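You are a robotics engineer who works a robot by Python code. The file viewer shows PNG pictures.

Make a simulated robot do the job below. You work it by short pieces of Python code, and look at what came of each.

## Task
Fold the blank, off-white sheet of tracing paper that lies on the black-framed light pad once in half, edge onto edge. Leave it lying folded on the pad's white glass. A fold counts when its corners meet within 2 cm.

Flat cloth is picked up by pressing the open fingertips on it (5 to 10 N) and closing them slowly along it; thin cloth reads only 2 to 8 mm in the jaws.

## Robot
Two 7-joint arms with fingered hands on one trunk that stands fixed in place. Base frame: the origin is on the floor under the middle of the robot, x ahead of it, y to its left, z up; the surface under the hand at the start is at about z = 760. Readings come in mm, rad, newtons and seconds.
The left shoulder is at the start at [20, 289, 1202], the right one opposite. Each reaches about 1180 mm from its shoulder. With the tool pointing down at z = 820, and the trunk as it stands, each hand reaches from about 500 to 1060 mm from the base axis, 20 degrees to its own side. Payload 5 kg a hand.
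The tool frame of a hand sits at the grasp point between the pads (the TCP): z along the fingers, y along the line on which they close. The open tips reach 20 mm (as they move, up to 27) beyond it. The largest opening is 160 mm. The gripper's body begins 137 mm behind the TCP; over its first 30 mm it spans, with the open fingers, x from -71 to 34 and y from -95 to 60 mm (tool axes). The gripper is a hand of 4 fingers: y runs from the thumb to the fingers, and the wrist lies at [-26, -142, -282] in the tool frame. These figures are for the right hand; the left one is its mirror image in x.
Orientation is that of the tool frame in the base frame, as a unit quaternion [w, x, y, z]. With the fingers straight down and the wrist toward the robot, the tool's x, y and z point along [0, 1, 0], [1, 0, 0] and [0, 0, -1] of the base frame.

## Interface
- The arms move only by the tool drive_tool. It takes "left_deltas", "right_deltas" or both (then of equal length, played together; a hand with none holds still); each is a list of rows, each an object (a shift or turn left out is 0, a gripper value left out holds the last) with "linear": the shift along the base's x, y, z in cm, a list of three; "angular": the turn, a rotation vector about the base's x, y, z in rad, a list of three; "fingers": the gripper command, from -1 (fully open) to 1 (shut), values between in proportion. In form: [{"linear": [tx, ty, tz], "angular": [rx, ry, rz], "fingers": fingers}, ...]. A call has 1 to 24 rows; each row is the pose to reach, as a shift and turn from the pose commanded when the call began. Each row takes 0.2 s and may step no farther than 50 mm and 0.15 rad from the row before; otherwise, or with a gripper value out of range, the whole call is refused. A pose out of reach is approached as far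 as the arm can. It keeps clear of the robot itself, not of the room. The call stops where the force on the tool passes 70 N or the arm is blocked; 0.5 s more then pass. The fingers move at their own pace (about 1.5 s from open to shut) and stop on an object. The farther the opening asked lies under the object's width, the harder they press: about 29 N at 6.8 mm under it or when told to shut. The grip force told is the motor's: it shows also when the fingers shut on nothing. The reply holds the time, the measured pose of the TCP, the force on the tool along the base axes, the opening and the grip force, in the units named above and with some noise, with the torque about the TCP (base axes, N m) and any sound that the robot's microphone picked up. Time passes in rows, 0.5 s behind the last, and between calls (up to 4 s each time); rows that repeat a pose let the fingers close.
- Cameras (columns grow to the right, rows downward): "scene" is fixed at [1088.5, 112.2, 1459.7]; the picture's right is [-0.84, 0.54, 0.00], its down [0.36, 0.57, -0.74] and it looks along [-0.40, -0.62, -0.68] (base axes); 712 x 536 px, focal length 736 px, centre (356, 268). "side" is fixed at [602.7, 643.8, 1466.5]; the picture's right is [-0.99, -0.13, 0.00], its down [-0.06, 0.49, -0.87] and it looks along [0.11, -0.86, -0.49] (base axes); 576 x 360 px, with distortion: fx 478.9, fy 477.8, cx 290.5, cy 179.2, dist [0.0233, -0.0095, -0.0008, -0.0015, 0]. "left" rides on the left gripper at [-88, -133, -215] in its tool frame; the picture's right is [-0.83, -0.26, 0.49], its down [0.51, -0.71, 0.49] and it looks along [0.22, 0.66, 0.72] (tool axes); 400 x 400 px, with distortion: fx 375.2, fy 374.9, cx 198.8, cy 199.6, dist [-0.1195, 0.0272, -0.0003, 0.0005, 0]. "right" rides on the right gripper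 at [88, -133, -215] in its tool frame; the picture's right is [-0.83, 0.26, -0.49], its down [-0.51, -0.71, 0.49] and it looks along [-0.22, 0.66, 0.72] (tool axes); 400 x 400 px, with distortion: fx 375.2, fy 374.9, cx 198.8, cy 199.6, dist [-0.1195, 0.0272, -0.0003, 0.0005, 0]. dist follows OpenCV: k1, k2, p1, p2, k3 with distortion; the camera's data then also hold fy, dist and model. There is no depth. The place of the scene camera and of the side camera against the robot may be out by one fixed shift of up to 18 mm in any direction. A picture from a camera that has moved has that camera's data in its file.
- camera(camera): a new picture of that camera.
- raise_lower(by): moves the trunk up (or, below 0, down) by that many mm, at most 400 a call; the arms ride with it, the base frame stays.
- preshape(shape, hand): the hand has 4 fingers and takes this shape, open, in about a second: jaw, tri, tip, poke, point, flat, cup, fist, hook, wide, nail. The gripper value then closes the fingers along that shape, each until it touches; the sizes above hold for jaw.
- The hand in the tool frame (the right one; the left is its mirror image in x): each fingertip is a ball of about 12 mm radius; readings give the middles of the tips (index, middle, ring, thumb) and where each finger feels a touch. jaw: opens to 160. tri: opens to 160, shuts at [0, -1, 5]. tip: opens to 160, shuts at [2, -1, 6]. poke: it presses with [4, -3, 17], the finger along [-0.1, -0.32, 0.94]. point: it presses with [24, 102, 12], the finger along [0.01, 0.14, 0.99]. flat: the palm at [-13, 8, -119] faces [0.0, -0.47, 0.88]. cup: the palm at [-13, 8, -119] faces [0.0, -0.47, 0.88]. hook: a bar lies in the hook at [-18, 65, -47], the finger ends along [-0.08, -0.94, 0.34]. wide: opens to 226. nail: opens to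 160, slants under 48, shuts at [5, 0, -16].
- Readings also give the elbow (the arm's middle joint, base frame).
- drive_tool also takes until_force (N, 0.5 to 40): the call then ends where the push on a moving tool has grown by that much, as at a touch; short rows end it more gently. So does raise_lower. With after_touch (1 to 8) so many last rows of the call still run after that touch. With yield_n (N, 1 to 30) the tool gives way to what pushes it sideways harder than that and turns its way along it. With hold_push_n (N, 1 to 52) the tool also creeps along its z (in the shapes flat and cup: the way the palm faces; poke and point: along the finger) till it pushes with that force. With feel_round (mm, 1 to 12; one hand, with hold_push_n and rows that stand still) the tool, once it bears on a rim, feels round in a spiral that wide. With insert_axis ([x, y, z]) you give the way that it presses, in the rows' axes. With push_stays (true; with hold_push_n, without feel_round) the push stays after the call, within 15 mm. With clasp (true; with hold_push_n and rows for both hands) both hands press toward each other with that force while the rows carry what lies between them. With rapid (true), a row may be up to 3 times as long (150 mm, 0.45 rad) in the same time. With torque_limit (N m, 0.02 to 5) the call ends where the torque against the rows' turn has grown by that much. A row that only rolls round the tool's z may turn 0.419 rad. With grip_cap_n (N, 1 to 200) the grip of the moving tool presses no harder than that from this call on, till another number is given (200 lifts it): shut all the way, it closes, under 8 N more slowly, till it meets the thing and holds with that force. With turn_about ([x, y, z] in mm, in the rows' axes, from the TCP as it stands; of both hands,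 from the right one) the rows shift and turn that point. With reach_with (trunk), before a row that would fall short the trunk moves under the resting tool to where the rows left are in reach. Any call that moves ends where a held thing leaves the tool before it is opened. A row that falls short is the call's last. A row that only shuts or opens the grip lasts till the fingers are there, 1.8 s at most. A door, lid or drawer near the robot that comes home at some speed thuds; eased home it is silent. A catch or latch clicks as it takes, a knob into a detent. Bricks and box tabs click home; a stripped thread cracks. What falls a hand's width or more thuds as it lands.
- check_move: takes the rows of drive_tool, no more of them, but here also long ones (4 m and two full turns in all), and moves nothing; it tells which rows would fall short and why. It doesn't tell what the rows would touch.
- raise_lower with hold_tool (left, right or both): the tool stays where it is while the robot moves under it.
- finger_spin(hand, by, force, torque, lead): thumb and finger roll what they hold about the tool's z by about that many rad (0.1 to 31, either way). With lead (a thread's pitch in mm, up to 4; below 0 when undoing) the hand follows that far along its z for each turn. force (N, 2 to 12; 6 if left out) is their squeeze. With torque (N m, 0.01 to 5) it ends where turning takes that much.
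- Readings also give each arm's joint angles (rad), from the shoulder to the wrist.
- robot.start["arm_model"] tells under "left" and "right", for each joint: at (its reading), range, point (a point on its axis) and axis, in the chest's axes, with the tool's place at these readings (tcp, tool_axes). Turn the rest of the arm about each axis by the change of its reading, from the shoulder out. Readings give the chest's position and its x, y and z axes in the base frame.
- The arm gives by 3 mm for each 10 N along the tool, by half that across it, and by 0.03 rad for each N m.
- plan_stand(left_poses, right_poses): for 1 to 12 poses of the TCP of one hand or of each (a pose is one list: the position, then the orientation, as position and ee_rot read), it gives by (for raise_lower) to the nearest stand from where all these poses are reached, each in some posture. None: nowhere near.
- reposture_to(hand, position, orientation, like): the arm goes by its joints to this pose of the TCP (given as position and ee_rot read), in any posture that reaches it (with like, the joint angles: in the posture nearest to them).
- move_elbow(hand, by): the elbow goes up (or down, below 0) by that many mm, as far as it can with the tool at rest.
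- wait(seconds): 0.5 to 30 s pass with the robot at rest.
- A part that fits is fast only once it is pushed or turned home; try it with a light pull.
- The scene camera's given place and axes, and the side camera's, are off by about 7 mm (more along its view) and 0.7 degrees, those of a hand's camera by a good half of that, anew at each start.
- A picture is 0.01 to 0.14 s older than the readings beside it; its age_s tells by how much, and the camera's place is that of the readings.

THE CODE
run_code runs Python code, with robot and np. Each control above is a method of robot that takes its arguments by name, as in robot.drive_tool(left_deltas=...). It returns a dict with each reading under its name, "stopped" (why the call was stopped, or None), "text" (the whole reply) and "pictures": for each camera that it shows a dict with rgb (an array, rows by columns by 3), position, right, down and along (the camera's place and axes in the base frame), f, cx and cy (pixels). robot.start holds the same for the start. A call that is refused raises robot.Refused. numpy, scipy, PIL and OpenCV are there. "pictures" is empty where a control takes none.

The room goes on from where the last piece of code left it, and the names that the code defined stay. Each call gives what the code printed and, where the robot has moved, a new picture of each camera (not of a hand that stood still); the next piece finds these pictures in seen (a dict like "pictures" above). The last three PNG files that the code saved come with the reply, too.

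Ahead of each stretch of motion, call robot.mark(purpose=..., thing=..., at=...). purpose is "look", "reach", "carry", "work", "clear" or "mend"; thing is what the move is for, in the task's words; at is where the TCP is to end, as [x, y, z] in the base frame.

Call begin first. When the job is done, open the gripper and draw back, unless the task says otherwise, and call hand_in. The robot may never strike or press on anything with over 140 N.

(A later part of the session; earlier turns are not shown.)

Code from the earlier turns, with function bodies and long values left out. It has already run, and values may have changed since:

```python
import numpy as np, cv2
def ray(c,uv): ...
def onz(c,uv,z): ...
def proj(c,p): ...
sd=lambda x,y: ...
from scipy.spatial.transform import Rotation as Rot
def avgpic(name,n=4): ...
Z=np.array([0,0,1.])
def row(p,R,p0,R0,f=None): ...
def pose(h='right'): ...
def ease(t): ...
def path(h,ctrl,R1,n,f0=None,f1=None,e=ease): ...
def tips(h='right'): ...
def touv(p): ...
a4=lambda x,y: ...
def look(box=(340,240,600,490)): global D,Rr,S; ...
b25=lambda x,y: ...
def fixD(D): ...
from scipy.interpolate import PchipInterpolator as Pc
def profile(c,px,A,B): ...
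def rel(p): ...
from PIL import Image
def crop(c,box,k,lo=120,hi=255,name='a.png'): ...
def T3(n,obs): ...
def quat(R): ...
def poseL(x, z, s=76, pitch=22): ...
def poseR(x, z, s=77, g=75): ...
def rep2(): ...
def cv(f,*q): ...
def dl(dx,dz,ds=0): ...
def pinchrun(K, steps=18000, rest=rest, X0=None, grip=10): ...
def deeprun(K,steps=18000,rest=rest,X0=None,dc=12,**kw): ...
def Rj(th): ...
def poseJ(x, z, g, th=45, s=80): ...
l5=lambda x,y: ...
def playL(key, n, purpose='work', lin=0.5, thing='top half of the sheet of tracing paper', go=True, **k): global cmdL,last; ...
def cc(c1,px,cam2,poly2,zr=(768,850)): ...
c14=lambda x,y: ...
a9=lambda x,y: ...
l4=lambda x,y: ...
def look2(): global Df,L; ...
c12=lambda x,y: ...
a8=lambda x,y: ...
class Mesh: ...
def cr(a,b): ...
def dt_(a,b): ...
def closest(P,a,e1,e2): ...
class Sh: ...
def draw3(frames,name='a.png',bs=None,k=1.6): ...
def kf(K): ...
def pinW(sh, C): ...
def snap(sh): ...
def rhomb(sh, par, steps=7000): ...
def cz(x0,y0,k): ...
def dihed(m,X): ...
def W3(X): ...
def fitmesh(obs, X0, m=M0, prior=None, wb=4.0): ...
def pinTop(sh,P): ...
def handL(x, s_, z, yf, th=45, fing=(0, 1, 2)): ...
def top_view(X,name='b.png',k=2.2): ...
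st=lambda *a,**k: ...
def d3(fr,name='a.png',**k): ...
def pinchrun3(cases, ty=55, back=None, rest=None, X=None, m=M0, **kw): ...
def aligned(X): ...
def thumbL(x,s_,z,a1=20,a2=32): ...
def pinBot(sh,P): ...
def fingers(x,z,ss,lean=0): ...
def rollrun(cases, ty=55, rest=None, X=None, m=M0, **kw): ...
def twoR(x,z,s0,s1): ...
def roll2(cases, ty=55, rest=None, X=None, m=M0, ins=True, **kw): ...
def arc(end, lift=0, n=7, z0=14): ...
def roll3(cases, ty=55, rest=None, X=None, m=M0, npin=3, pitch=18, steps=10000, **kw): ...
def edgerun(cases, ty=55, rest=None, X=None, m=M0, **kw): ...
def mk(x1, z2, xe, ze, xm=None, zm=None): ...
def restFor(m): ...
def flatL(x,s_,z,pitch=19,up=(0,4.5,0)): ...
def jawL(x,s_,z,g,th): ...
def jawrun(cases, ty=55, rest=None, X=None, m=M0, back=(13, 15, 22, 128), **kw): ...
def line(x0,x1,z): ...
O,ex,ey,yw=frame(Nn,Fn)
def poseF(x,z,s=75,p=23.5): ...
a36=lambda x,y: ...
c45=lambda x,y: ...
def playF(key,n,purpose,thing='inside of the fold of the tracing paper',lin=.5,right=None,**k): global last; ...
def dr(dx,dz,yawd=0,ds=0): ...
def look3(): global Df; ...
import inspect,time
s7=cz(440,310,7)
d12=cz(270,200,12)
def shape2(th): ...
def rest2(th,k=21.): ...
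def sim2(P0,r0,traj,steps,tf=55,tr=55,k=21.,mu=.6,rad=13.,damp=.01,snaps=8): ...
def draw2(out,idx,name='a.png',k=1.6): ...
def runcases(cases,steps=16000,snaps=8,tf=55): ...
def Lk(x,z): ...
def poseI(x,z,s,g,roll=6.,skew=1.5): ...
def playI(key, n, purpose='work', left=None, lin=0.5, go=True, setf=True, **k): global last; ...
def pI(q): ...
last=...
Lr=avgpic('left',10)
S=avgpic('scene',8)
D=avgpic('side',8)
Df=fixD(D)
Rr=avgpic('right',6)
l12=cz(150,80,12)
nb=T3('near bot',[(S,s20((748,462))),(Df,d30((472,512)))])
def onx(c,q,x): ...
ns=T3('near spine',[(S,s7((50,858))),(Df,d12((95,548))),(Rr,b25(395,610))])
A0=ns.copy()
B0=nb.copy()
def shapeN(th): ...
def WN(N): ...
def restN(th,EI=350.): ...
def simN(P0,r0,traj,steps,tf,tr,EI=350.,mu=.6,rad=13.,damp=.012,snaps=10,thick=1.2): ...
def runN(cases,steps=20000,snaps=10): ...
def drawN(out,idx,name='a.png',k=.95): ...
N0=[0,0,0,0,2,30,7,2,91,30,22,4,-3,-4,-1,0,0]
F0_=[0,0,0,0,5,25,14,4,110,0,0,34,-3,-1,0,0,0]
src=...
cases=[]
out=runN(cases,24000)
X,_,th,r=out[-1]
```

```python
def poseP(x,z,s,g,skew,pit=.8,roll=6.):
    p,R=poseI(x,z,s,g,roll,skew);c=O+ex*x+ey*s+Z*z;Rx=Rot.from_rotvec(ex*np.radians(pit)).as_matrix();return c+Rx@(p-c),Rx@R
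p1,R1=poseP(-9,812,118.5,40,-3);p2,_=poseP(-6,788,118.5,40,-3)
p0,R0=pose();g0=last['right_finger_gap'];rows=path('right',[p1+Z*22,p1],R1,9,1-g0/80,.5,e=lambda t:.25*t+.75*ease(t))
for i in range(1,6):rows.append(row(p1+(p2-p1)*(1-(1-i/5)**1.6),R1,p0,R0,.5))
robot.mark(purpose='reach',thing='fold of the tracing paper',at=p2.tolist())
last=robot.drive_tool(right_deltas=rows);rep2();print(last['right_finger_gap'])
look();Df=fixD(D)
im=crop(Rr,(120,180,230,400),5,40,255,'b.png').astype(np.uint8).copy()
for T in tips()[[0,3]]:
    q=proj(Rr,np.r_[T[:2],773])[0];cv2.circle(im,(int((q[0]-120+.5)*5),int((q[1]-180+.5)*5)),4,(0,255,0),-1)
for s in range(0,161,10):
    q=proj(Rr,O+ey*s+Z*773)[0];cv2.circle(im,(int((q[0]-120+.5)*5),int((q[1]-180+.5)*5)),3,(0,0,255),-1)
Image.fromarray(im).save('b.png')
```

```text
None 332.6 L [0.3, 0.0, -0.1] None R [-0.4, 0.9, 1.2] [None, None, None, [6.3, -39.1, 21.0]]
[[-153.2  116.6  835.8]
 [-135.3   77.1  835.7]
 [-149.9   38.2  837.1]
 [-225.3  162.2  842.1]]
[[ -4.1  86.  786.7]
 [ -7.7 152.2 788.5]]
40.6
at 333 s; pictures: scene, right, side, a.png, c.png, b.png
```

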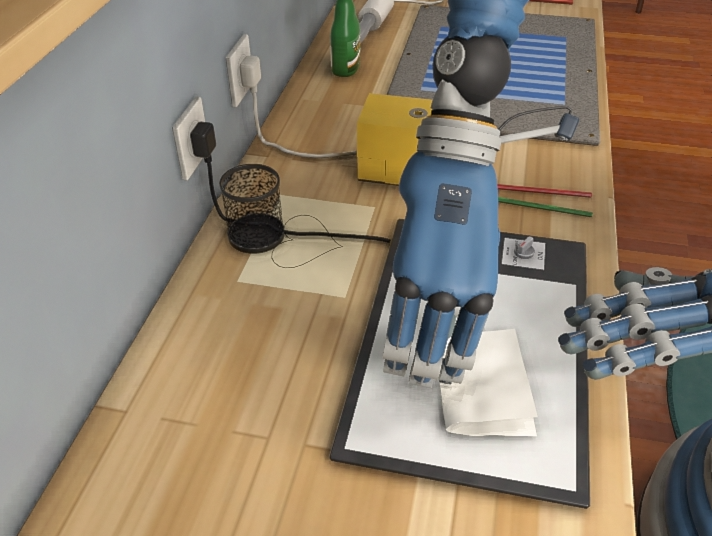

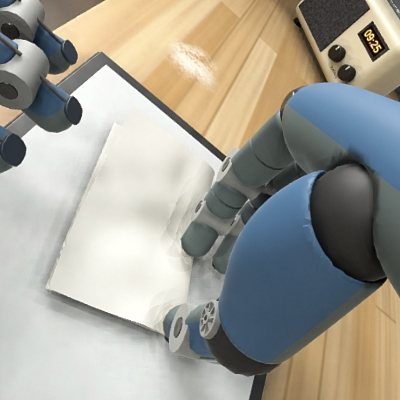

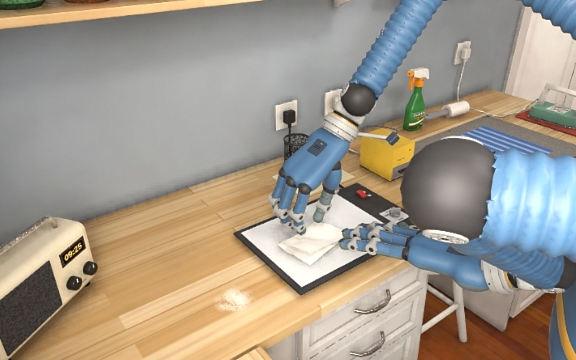

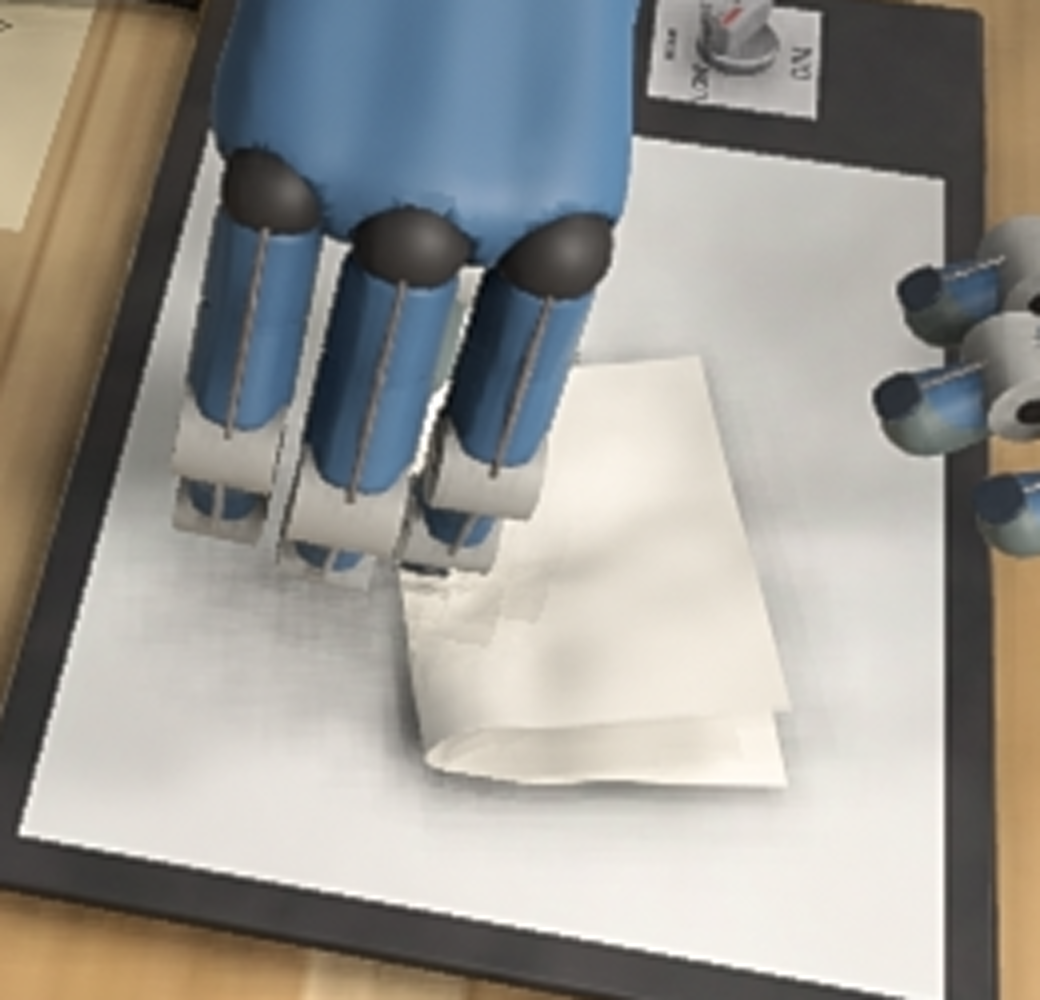

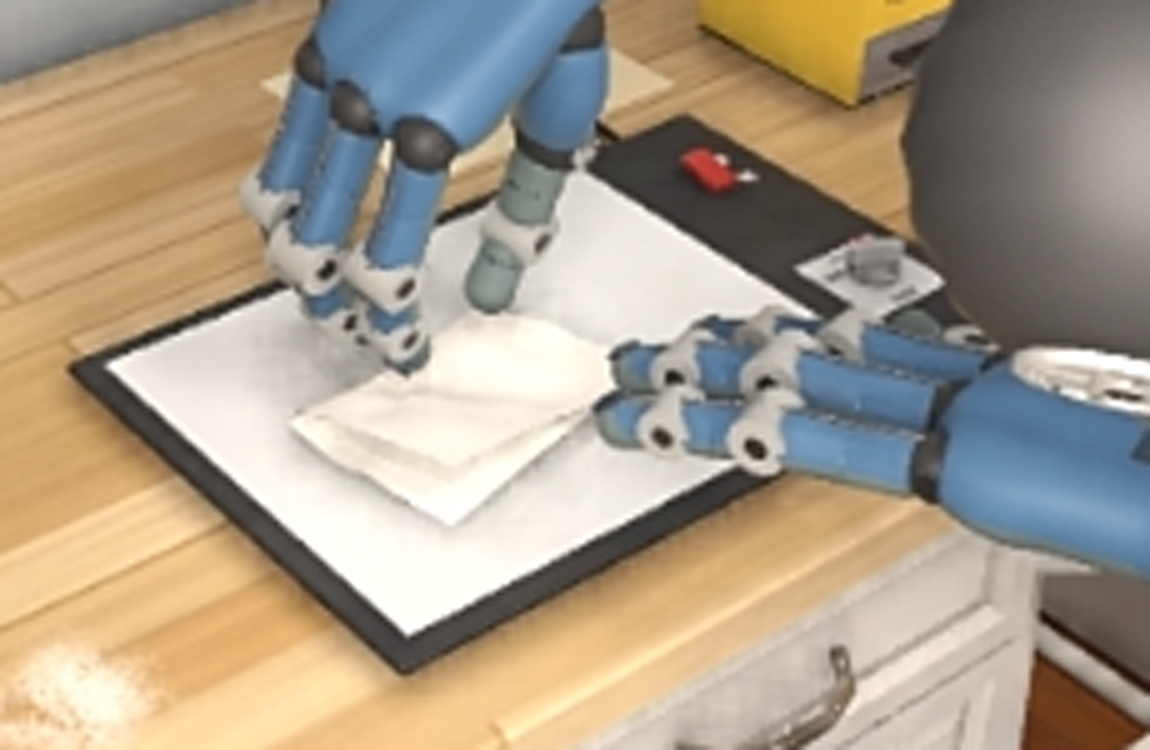

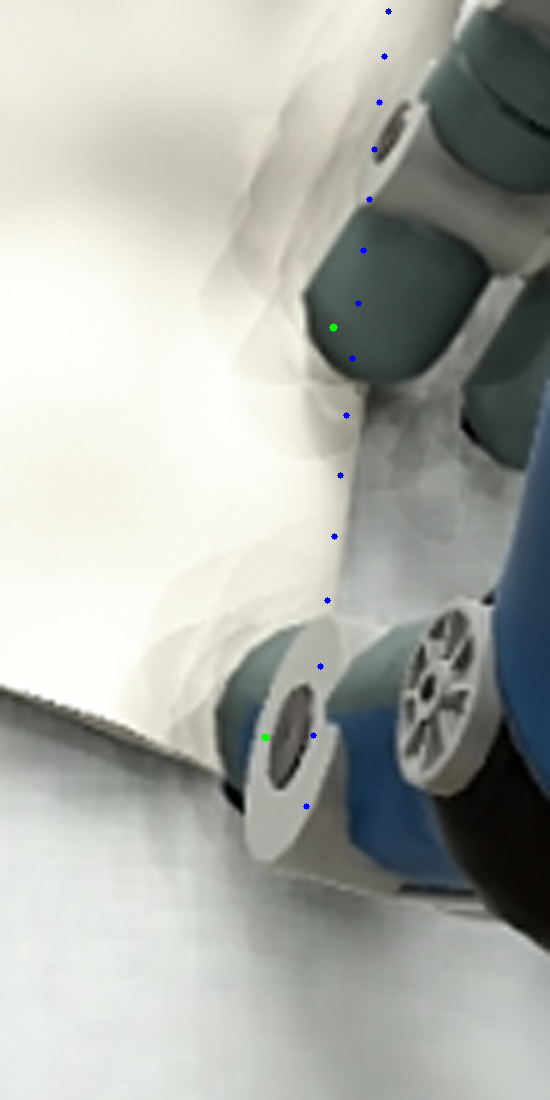

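```python
T3('near spine',[(S,a4(428,762)),(Df,sd(292,425))])
p0,R0=pose();T=rel(tips());m=(T[0]+T[3])/2;g0=last['right_finger_gap']
def qI(I,Th,pit):
    I=np.array(I,float);Th=np.array(Th,float);g=np.sqrt(max(((I-Th)**2).sum()-11**2,1))-25.6;c=(I+Th)/2
    return poseP(c[0],m[2],c[1],g,np.degrees(np.arctan2(Th[0]-I[0],Th[1]-I[1])),pit),g
(pa,Ra),ga=qI(T[0,:2],T[3,:2],.8);dp=p0-pa;dq=R0@Ra.T;print(ga,g0,dp)
key=np.array([(T[0,0],T[0,1],T[3,0],T[3,1],.8),(-1.6,65,-7.6,152,.6),(.7,44,-7.5,151.6,.6),(2.8,24,-7.4,151.3,.7)]);f=Pc(np.linspace(0,1,4),key)
rows=[row(p0,R0,p0,R0)]*4;n=13
for i in range(1,n+1):
    q=f(.5*i/n+.5*ease(i/n));(p,R),g=qI(q[:2],q[2:4],q[4]);rows.append(row(p+dp,dq@R,p0,R0,1-(g+g0-ga)/80))
rows+=[rows[-1]]*2
robot.mark(purpose='work',thing='fold of the tracing paper',at=(p+dp).tolist())
last=robot.drive_tool(right_deltas=rows,hold_push_n=20,push_stays=True);rep2();print(last['right_finger_gap']);look()
```

```text
near spine [  7.2  12.2 782.6] [0. 0.]
39.806912253274724 40.6 [ 0.   0.6 -0.1]
None 337.5 L [0.2, 0.5, 0.7] None R [-0.5, -1.5, 19.1] [[17.5, 73.5, 19.4], None, None, [5.3, -74.7, 20.0]]
[[-152.3  116.   836.5]
 [-134.4   76.5  836.4]
 [-149.    37.6  837.8]
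 [-224.4  161.6  842.8]]
[[  4.3  16.7 786.1]
 [ -6.3 151.7 787.9]]
104.2
at 338 s; pictures: scene, right, side, a.png, b.png, c.png
```

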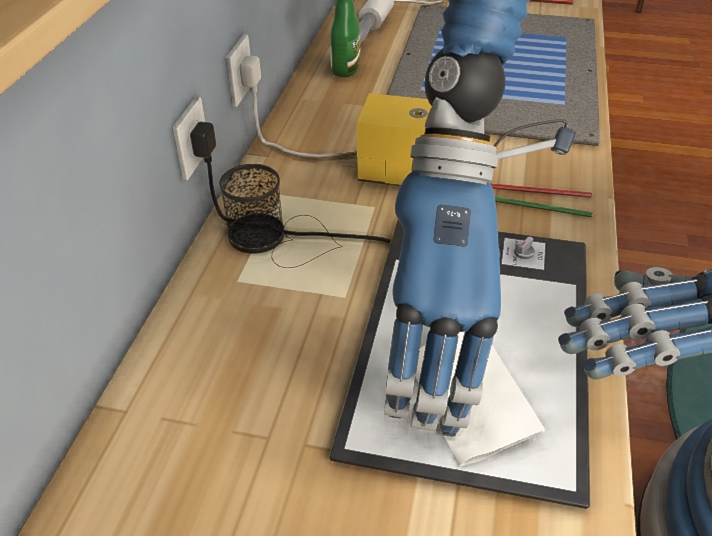

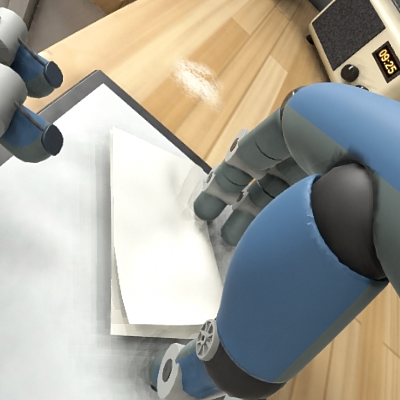

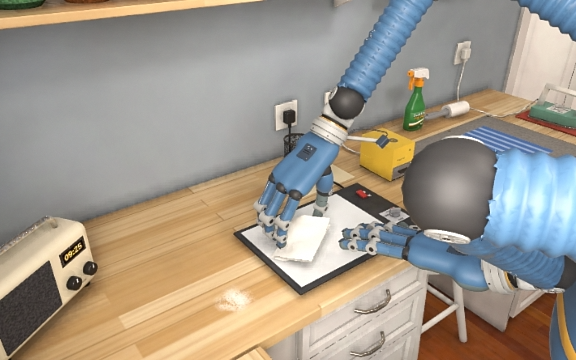

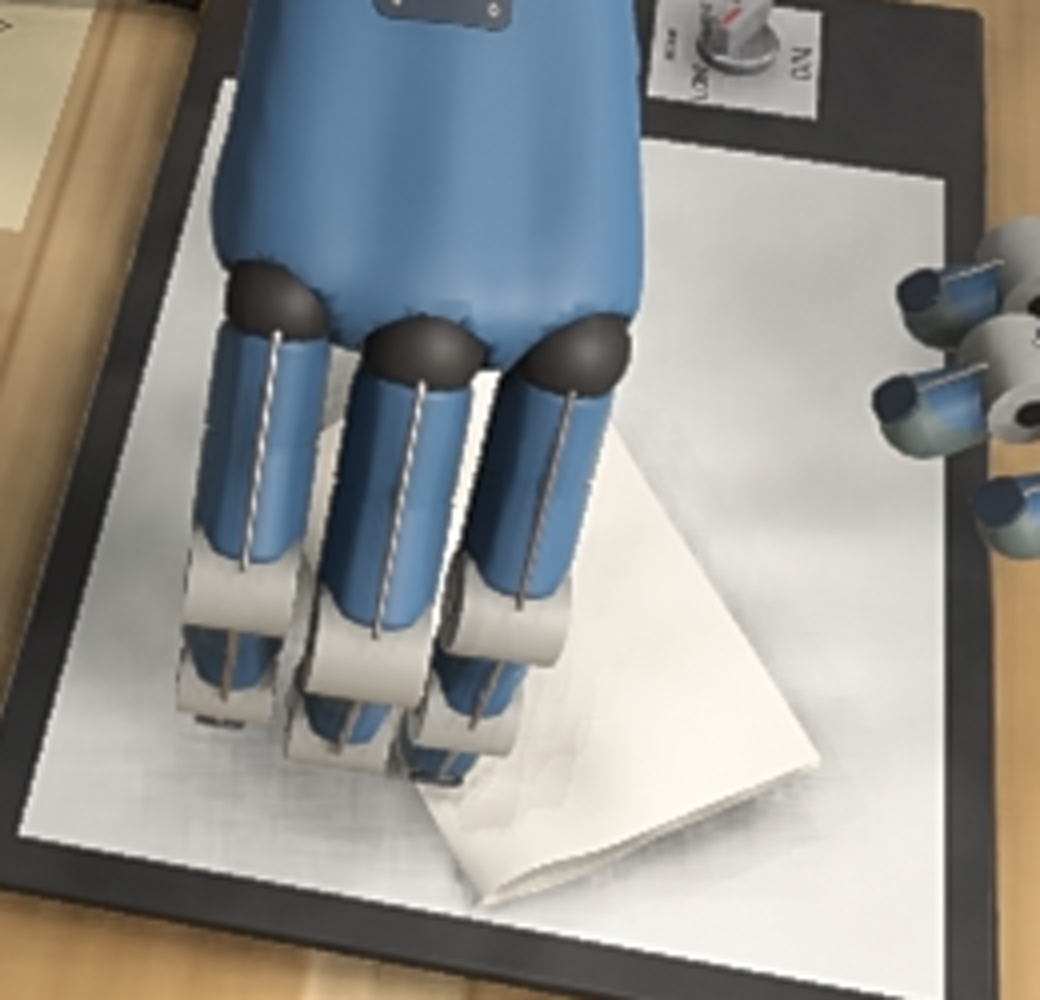

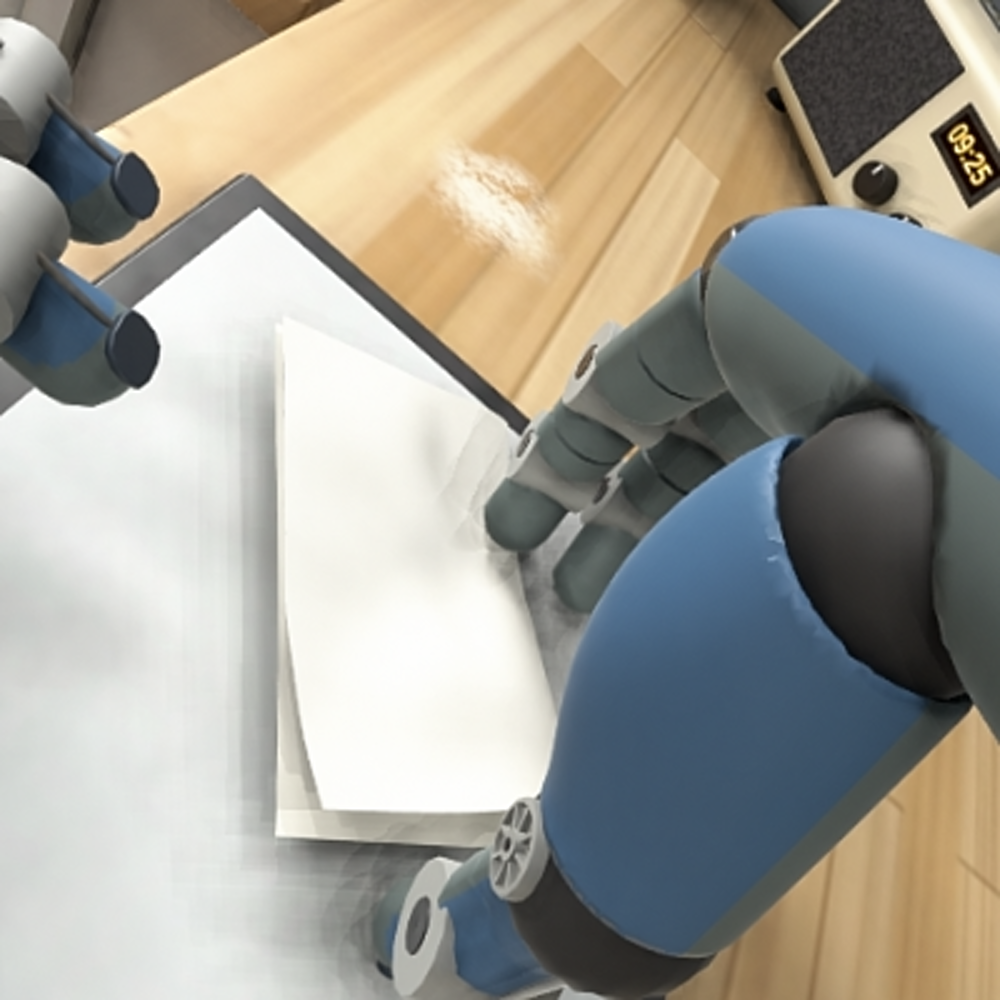

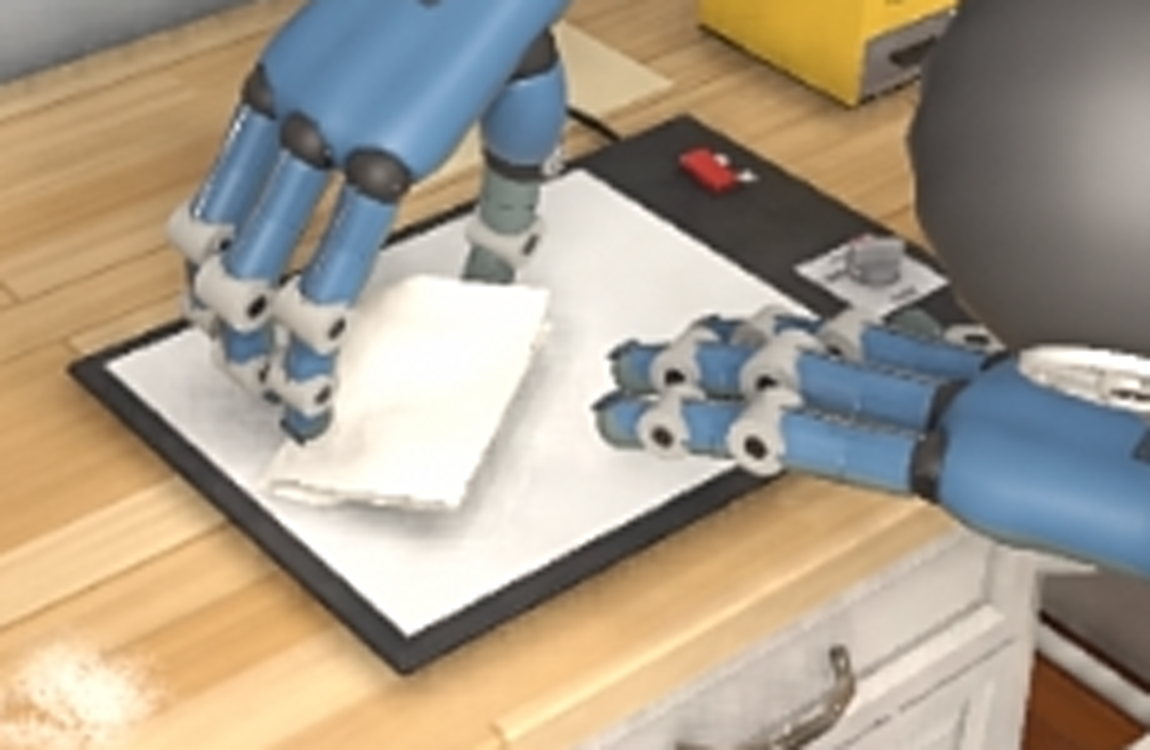

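```python
Df=fixD(D)
for n,o in (('near spine',[(S,a4(478,905)),(Df,sd(262,488))]),('near top',[(S,a4(819,762)),(Rr,b25(284,316))]),('far top',[(Df,sd(548,290)),(Rr,b25(322,808))]),('far bot',[(Df,sd(551,328)),(Rr,b25(276,835))])):
    p=T3(n,o);print('   uv',np.round(touv(p),1))
print([np.round(touv(t),1) for t in tips()])
print([rel(onz(Rr,b25(*q),z))[0].round(1).tolist() for q,z in [((520,570),773),((540,660),777),((556,720),780)]])
```

```text
near spine [ -1.6 -24.4 771.5] [1.7 1.7]
   uv [395.4 676.2 771.5]
near top [-93.8  -1.7 792.4] [2.6 2.6]
   uv [347.4 594.3 792.4]
far top [-51.5 141.  811.8] [0.7 0.7]
   uv [222.7 675.4 811.8]
far bot [-52.4 142.9 788.9] [1.3 1.3]
   uv [220.5 675.1 788.9]
[array([357.7, 693.5, 786.1]), array([356. , 724. , 789.1]), array([360.4, 751.7, 795.9]), array([225.3, 721.9, 787.9])]
[[14.8, 30.2, 773.0], [24.1, 62.0, 777.0], [30.3, 81.3, 780.0]]
at 338 s; pictures: none, as the robot has not moved
```

```python
n=8;g0=last['right_finger_gap'];rows=[]
for i in range(1,n+1):
    r=dr(22*ease(i/n)**3,70*ease(i/n));r['fingers']=float(1-(g0+14*np.clip((i-2)/4,0,1))/80);rows.append(r)
robot.mark(purpose='clear',thing='fold of the tracing paper',at=(pose()[0]+ex*22+Z*66).tolist())
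last=robot.drive_tool(right_deltas=rows);rep2()
look();Df=fixD(D);Lr=avgpic('left',8)
crop(S,(440,325,560,475),7,120,250,'a.png');crop(D,(262,205,342,270),12,150,255,'c.png')
```

```text
None 340.1 L [0.1, 0.1, -0.4] None R [-0.5, 0.5, -0.6] None
[[-152.5  116.6  836.2]
 [-134.5   77.1  836.1]
 [-149.1   38.2  837.6]
 [-224.6  162.2  842.6]]
[[ 25.8  14.7 849. ]
 [ 13.1 159.1 848.5]]
at 340 s; pictures: scene, right, side, b.png, a.png, c.png
```

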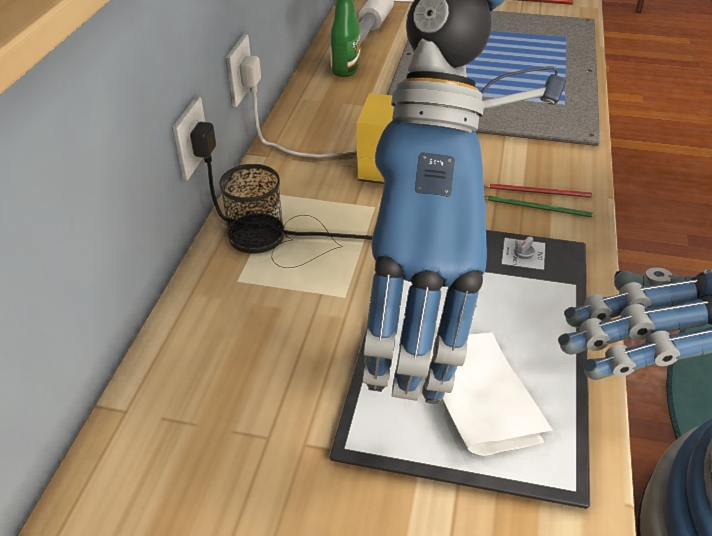

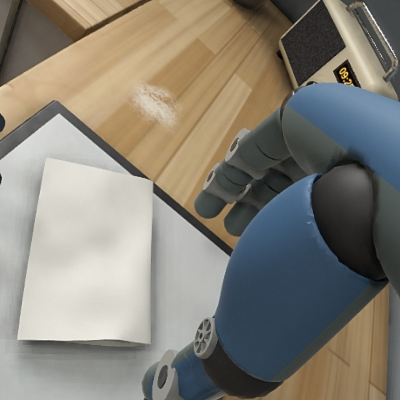

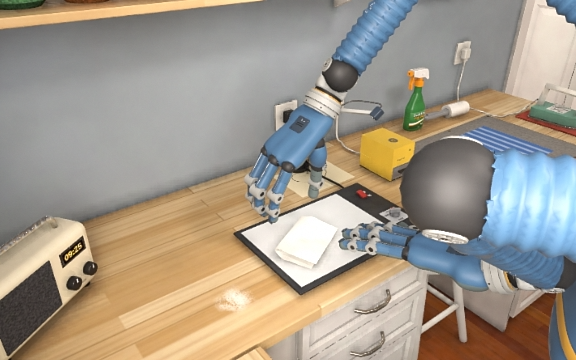

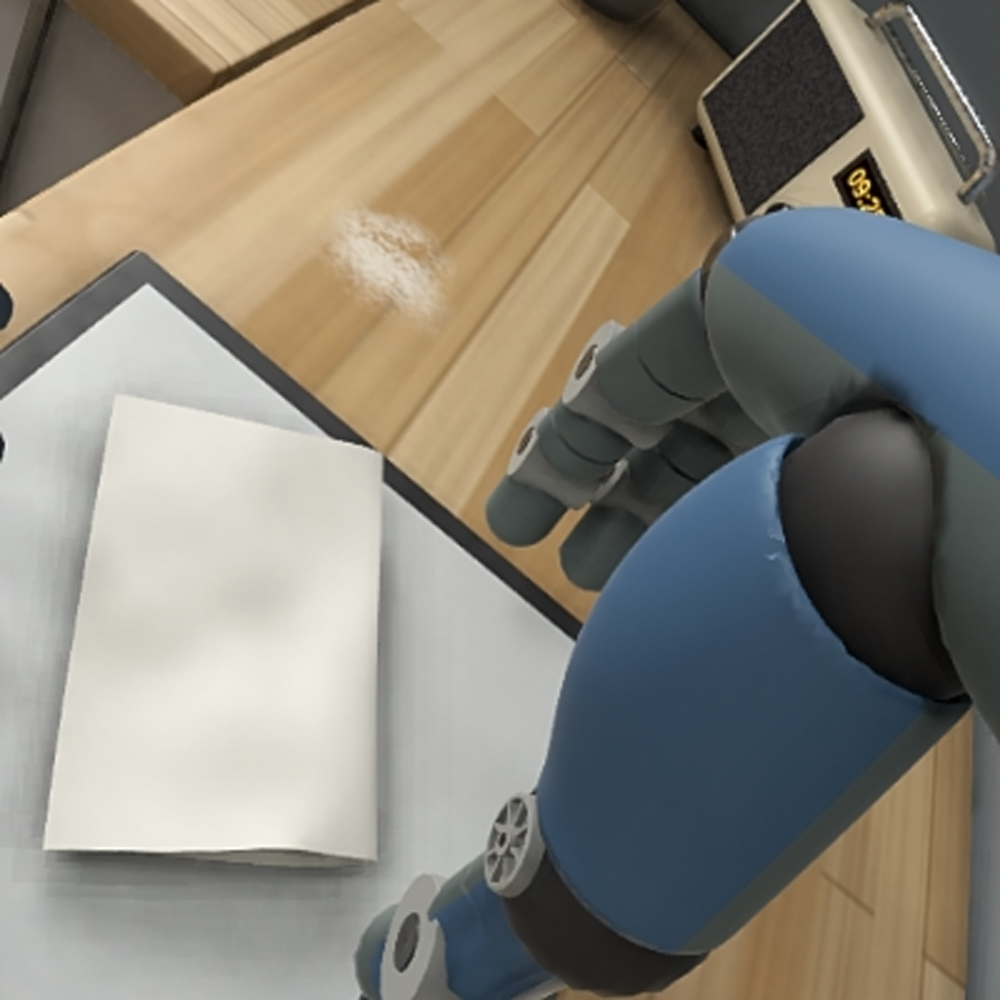

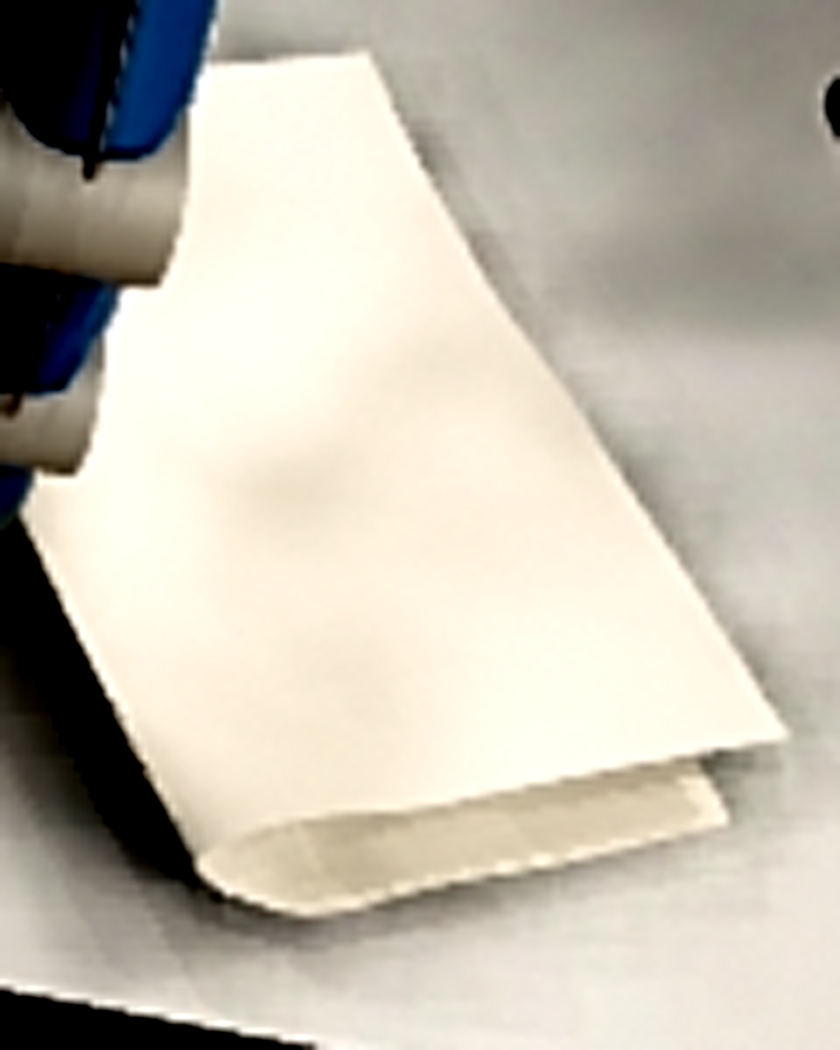

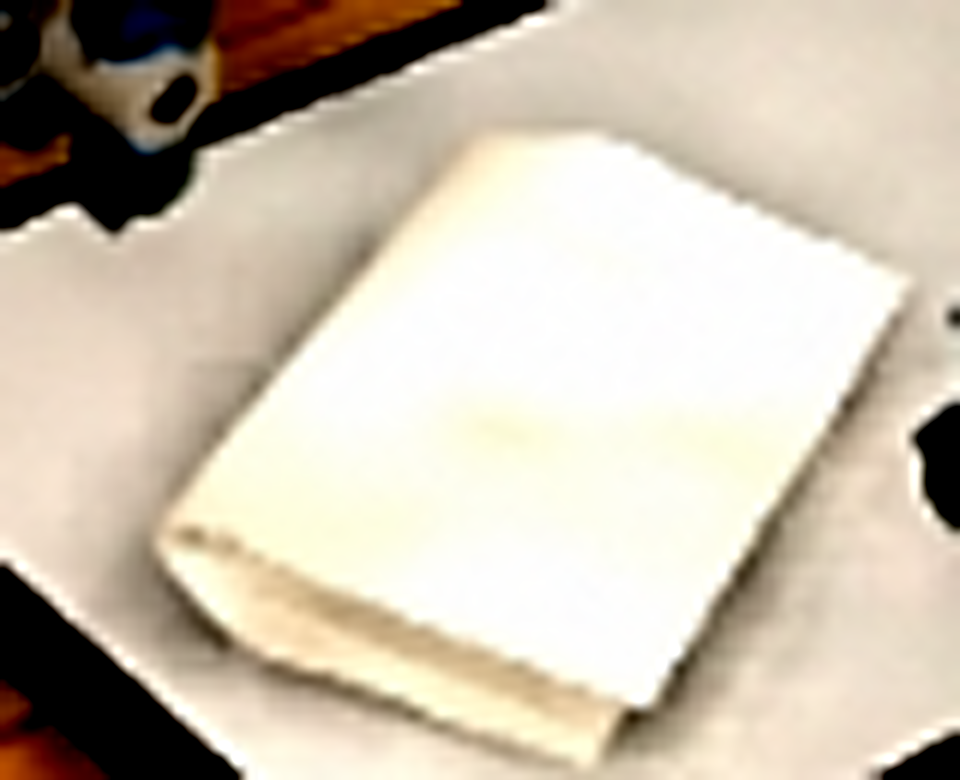

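```python
Lr=avgpic('left',10);S=avgpic('scene',8);D=avgpic('side',8);Df=fixD(D);Rr=avgpic('right',8)
sC=cz(440,325,7);dC=cz(262,205,12)
nt=T3('near top',[(S,sC((791,738))),(Df,dC((647,708)))]);nb=T3('near bot',[(S,sC((729,822))),(Df,dC((595,768)))])
print('near',rel(nt)-rel(nb),np.linalg.norm(nt-nb))
ns=T3('near spine',[(S,sC((196,865))),(Df,dC((153,540))),(Rr,b25(383,455))])
ft=T3('far top',[(S,sC((368,52))),(Df,dC((912,280))),(Rr,b25(43,850))])
fs=T3('far spine',[(Df,dC((478,135))),(Rr,b25(377,861))])
crop(Lr,(140,70,230,165),11,90,240,'b.png');crop(Rr,(5,320,165,365),7,100,230,'a.png')
```

```text
near top [-106.1   -1.2  789.7] [0.3 0.3]
near bot [-97.9  -5.4 774.4] [0.2 0.2]
near [[-8.2  4.3 15.3]] 17.872734645828174
near spine [ -7.7 -20.9 795.9] [0.8 0.2 0.8]
far top [-71.2 148.1 786.4] [0.9 2.  2.4]
far spine [ 20.9 125.6 797.7] [1.5 1.5]
at 340 s; pictures: b.png, a.png
```

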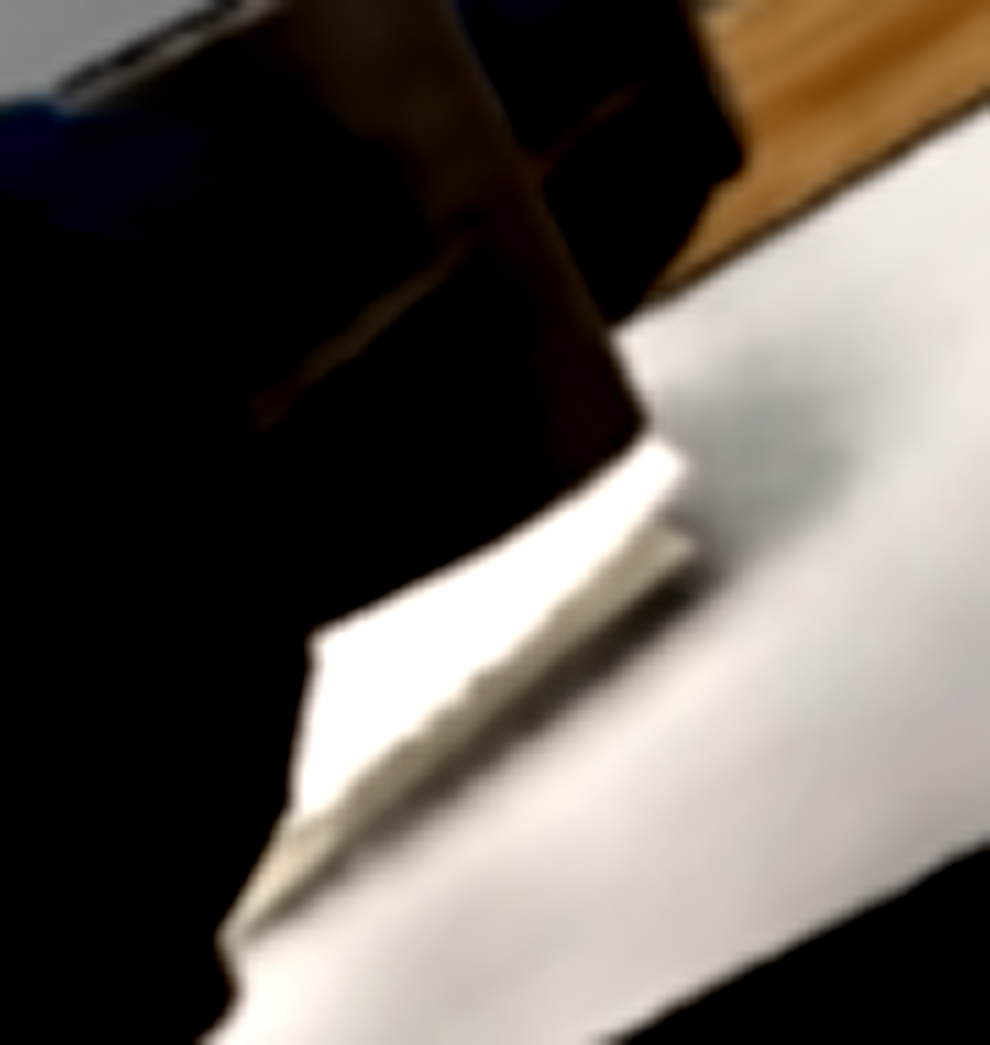

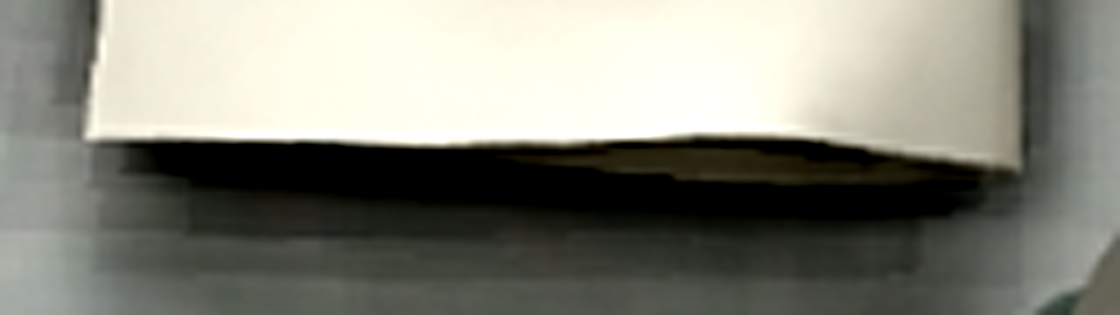

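```python
lC=cz(140,70,11)
ftL=T3('far top L+S',[(S,sC((368,52))),(Lr,lC((690,465)))]);T3('far top L+R',[(Rr,b25(43,850)),(Lr,lC((690,465)))]);T3('far top L+D',[(Df,dC((912,280))),(Lr,lC((690,465)))])
for xt in (-71.2,):
    t_=onx(Lr,lC((690,465)),xt);print('top',t_)
    for d in (4,8,12,16,20):
        b_=onx(Lr,lC((697,548)),xt+d);print(d,b_,(t_-b_).round(1),np.linalg.norm(t_-b_).round(1),'width',np.linalg.norm(b_-rel(nb)[0]).round(1))
print('top width',np.linalg.norm(ft-nt))
for n,p in (('ns',ns),('fs',fs),('nt',nt),('nb',nb),('ft',ft)):print(n,np.round(touv(p),1))
crop(D,(300,215,345,260),20,130,245,'c.png');crop(S,(470,320,540,400),12,150,245,'a.png')
```

```text
far top L+S [-71.6 145.7 787.2] [2. 2.]
far top L+R [-68.7 145.5 784.9] [1.6 1.6]
far top L+D [-74.7 144.8 787.2] [0.7 0.7]
top [-71.2 144.1 785.8]
4 [-67.2 139.4 777.3] [-4.   4.7  8.5] 10.5 width 148.1
8 [-63.2 139.  776.3] [-8.   5.1  9.5] 13.4 width 148.6
12 [-59.2 138.5 775.3] [-12.    5.6  10.5] 16.9 width 149.1
16 [-55.2 138.1 774.3] [-16.    6.   11.5] 20.6 width 149.8
20 [-51.2 137.7 773.4] [-20.    6.4  12.4] 24.4 width 150.6
top width 153.36418026284858
ns [390.3 671.4 795.9]
fs [258.  740.5 797.7]
nt [343.4 582.6 789.7]
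nb [349.8 589.3 774.4]
ft [210.2 658.6 786.4]
at 340 s; pictures: c.png, a.png
```

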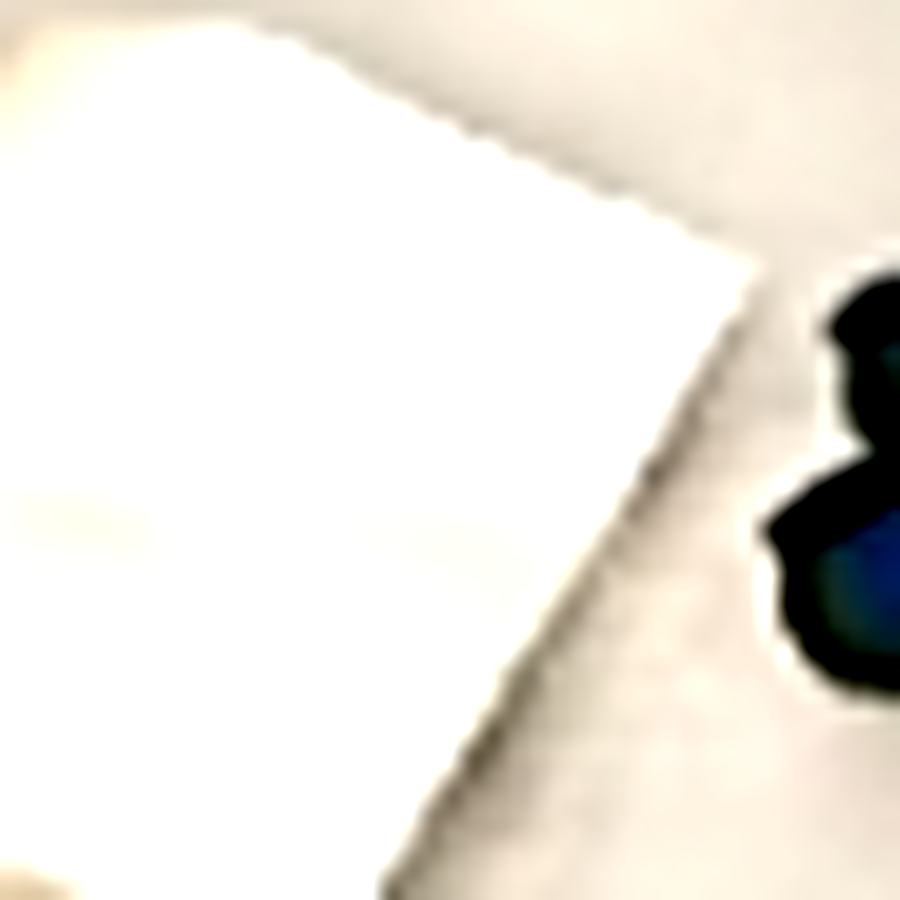

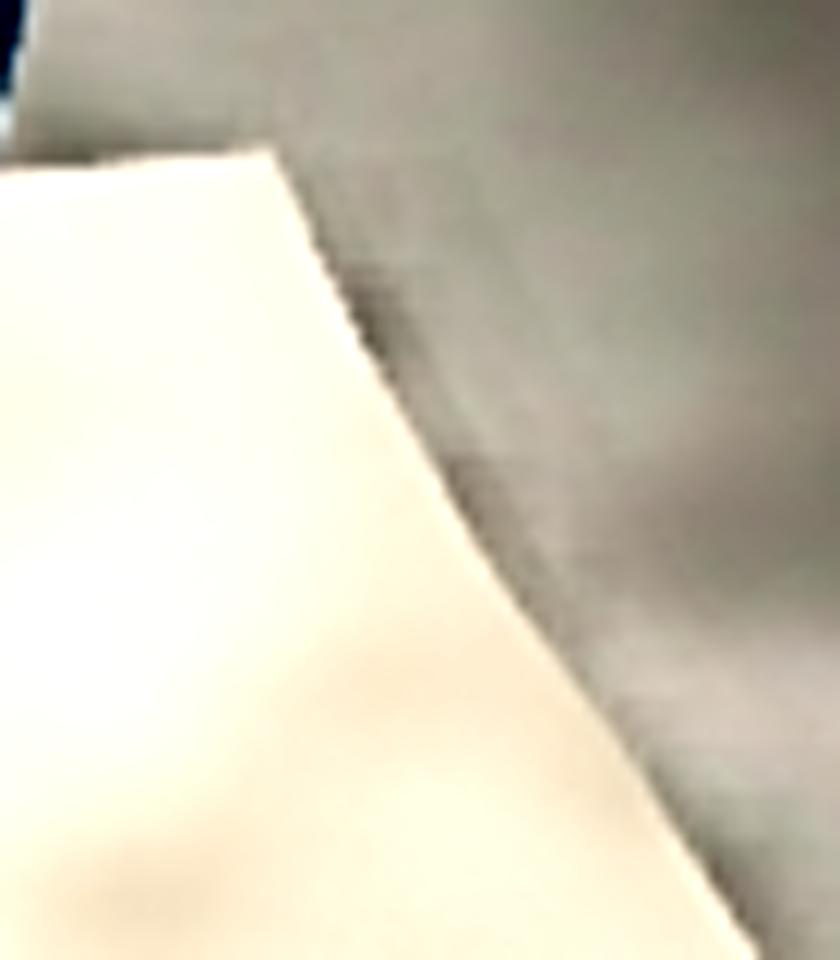

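```python
fb=O+ex*-59+ey*141+Z*775
def predict(c,p0,R0,p1,R1,P):
    c=dict(c);dR=R1@R0.T;c['position']=p1+dR@(np.array(c['position'])-p0)
    for k in ('right','down','along'):c[k]=dR@np.array(c[k])
    return proj(c,P).round(0).tolist(),rel(c['position']).round(0)
p0,R0=pose()
p1=p0+ey*170+ex*40+Z*20
print(predict(Rr,p0,R0,p1,R0,np.array([ft,fb,fs])),np.round(touv(p1)))
g0=last['right_finger_gap']
rows=path('right',[p0+Z*25+ey*40,p1],R0,10,1-g0/80,-1)
print(robot.check_move(right_deltas=rows)['text'][:200])
robot.mark(purpose='clear',thing='sheet of tracing paper',at=p1.tolist())
last=robot.drive_tool(right_deltas=rows);rep2()
R2c=avgpic('right',10);S=avgpic('scene',8)
q=proj(R2c,ft)[0];bx=(int(q[0]-35),int(q[1]-45),int(q[0]+105),int(q[1]+55));print(bx)
crop(R2c,bx,8,80,240,'b.png');crop(S,(415,315,565,470),6,120,250,'a.png')
```

```text
([[41.0, 145.0], [52.0, 152.0], [138.0, 167.0]], array([[ -65.,  374., 1078.]])) [144. 820. 875.]
every row is in reach
right fingertips at the last pose, as now bent (base frame): [[717.0, -416.0, 868.0], [741.0, -435.0, 871.0], [763.0, -451.0, 879.0], [637.0, -536.0, 868.0]]
None 343.1 L [0.4, 0.5, 0.6] None R [-0.1, -0.4, -0.1] None
[[-152.4  116.7  836.2]
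 [-134.4   77.2  836.1]
 [-149.1   38.3  837.6]
 [-224.6  162.3  842.6]]
[[ 71.1 168.8 867.5]
 [ 49.6 351.2 869.3]]
(5, 96, 145, 196)
at 343 s; pictures: scene, right, side, b.png, a.png
```

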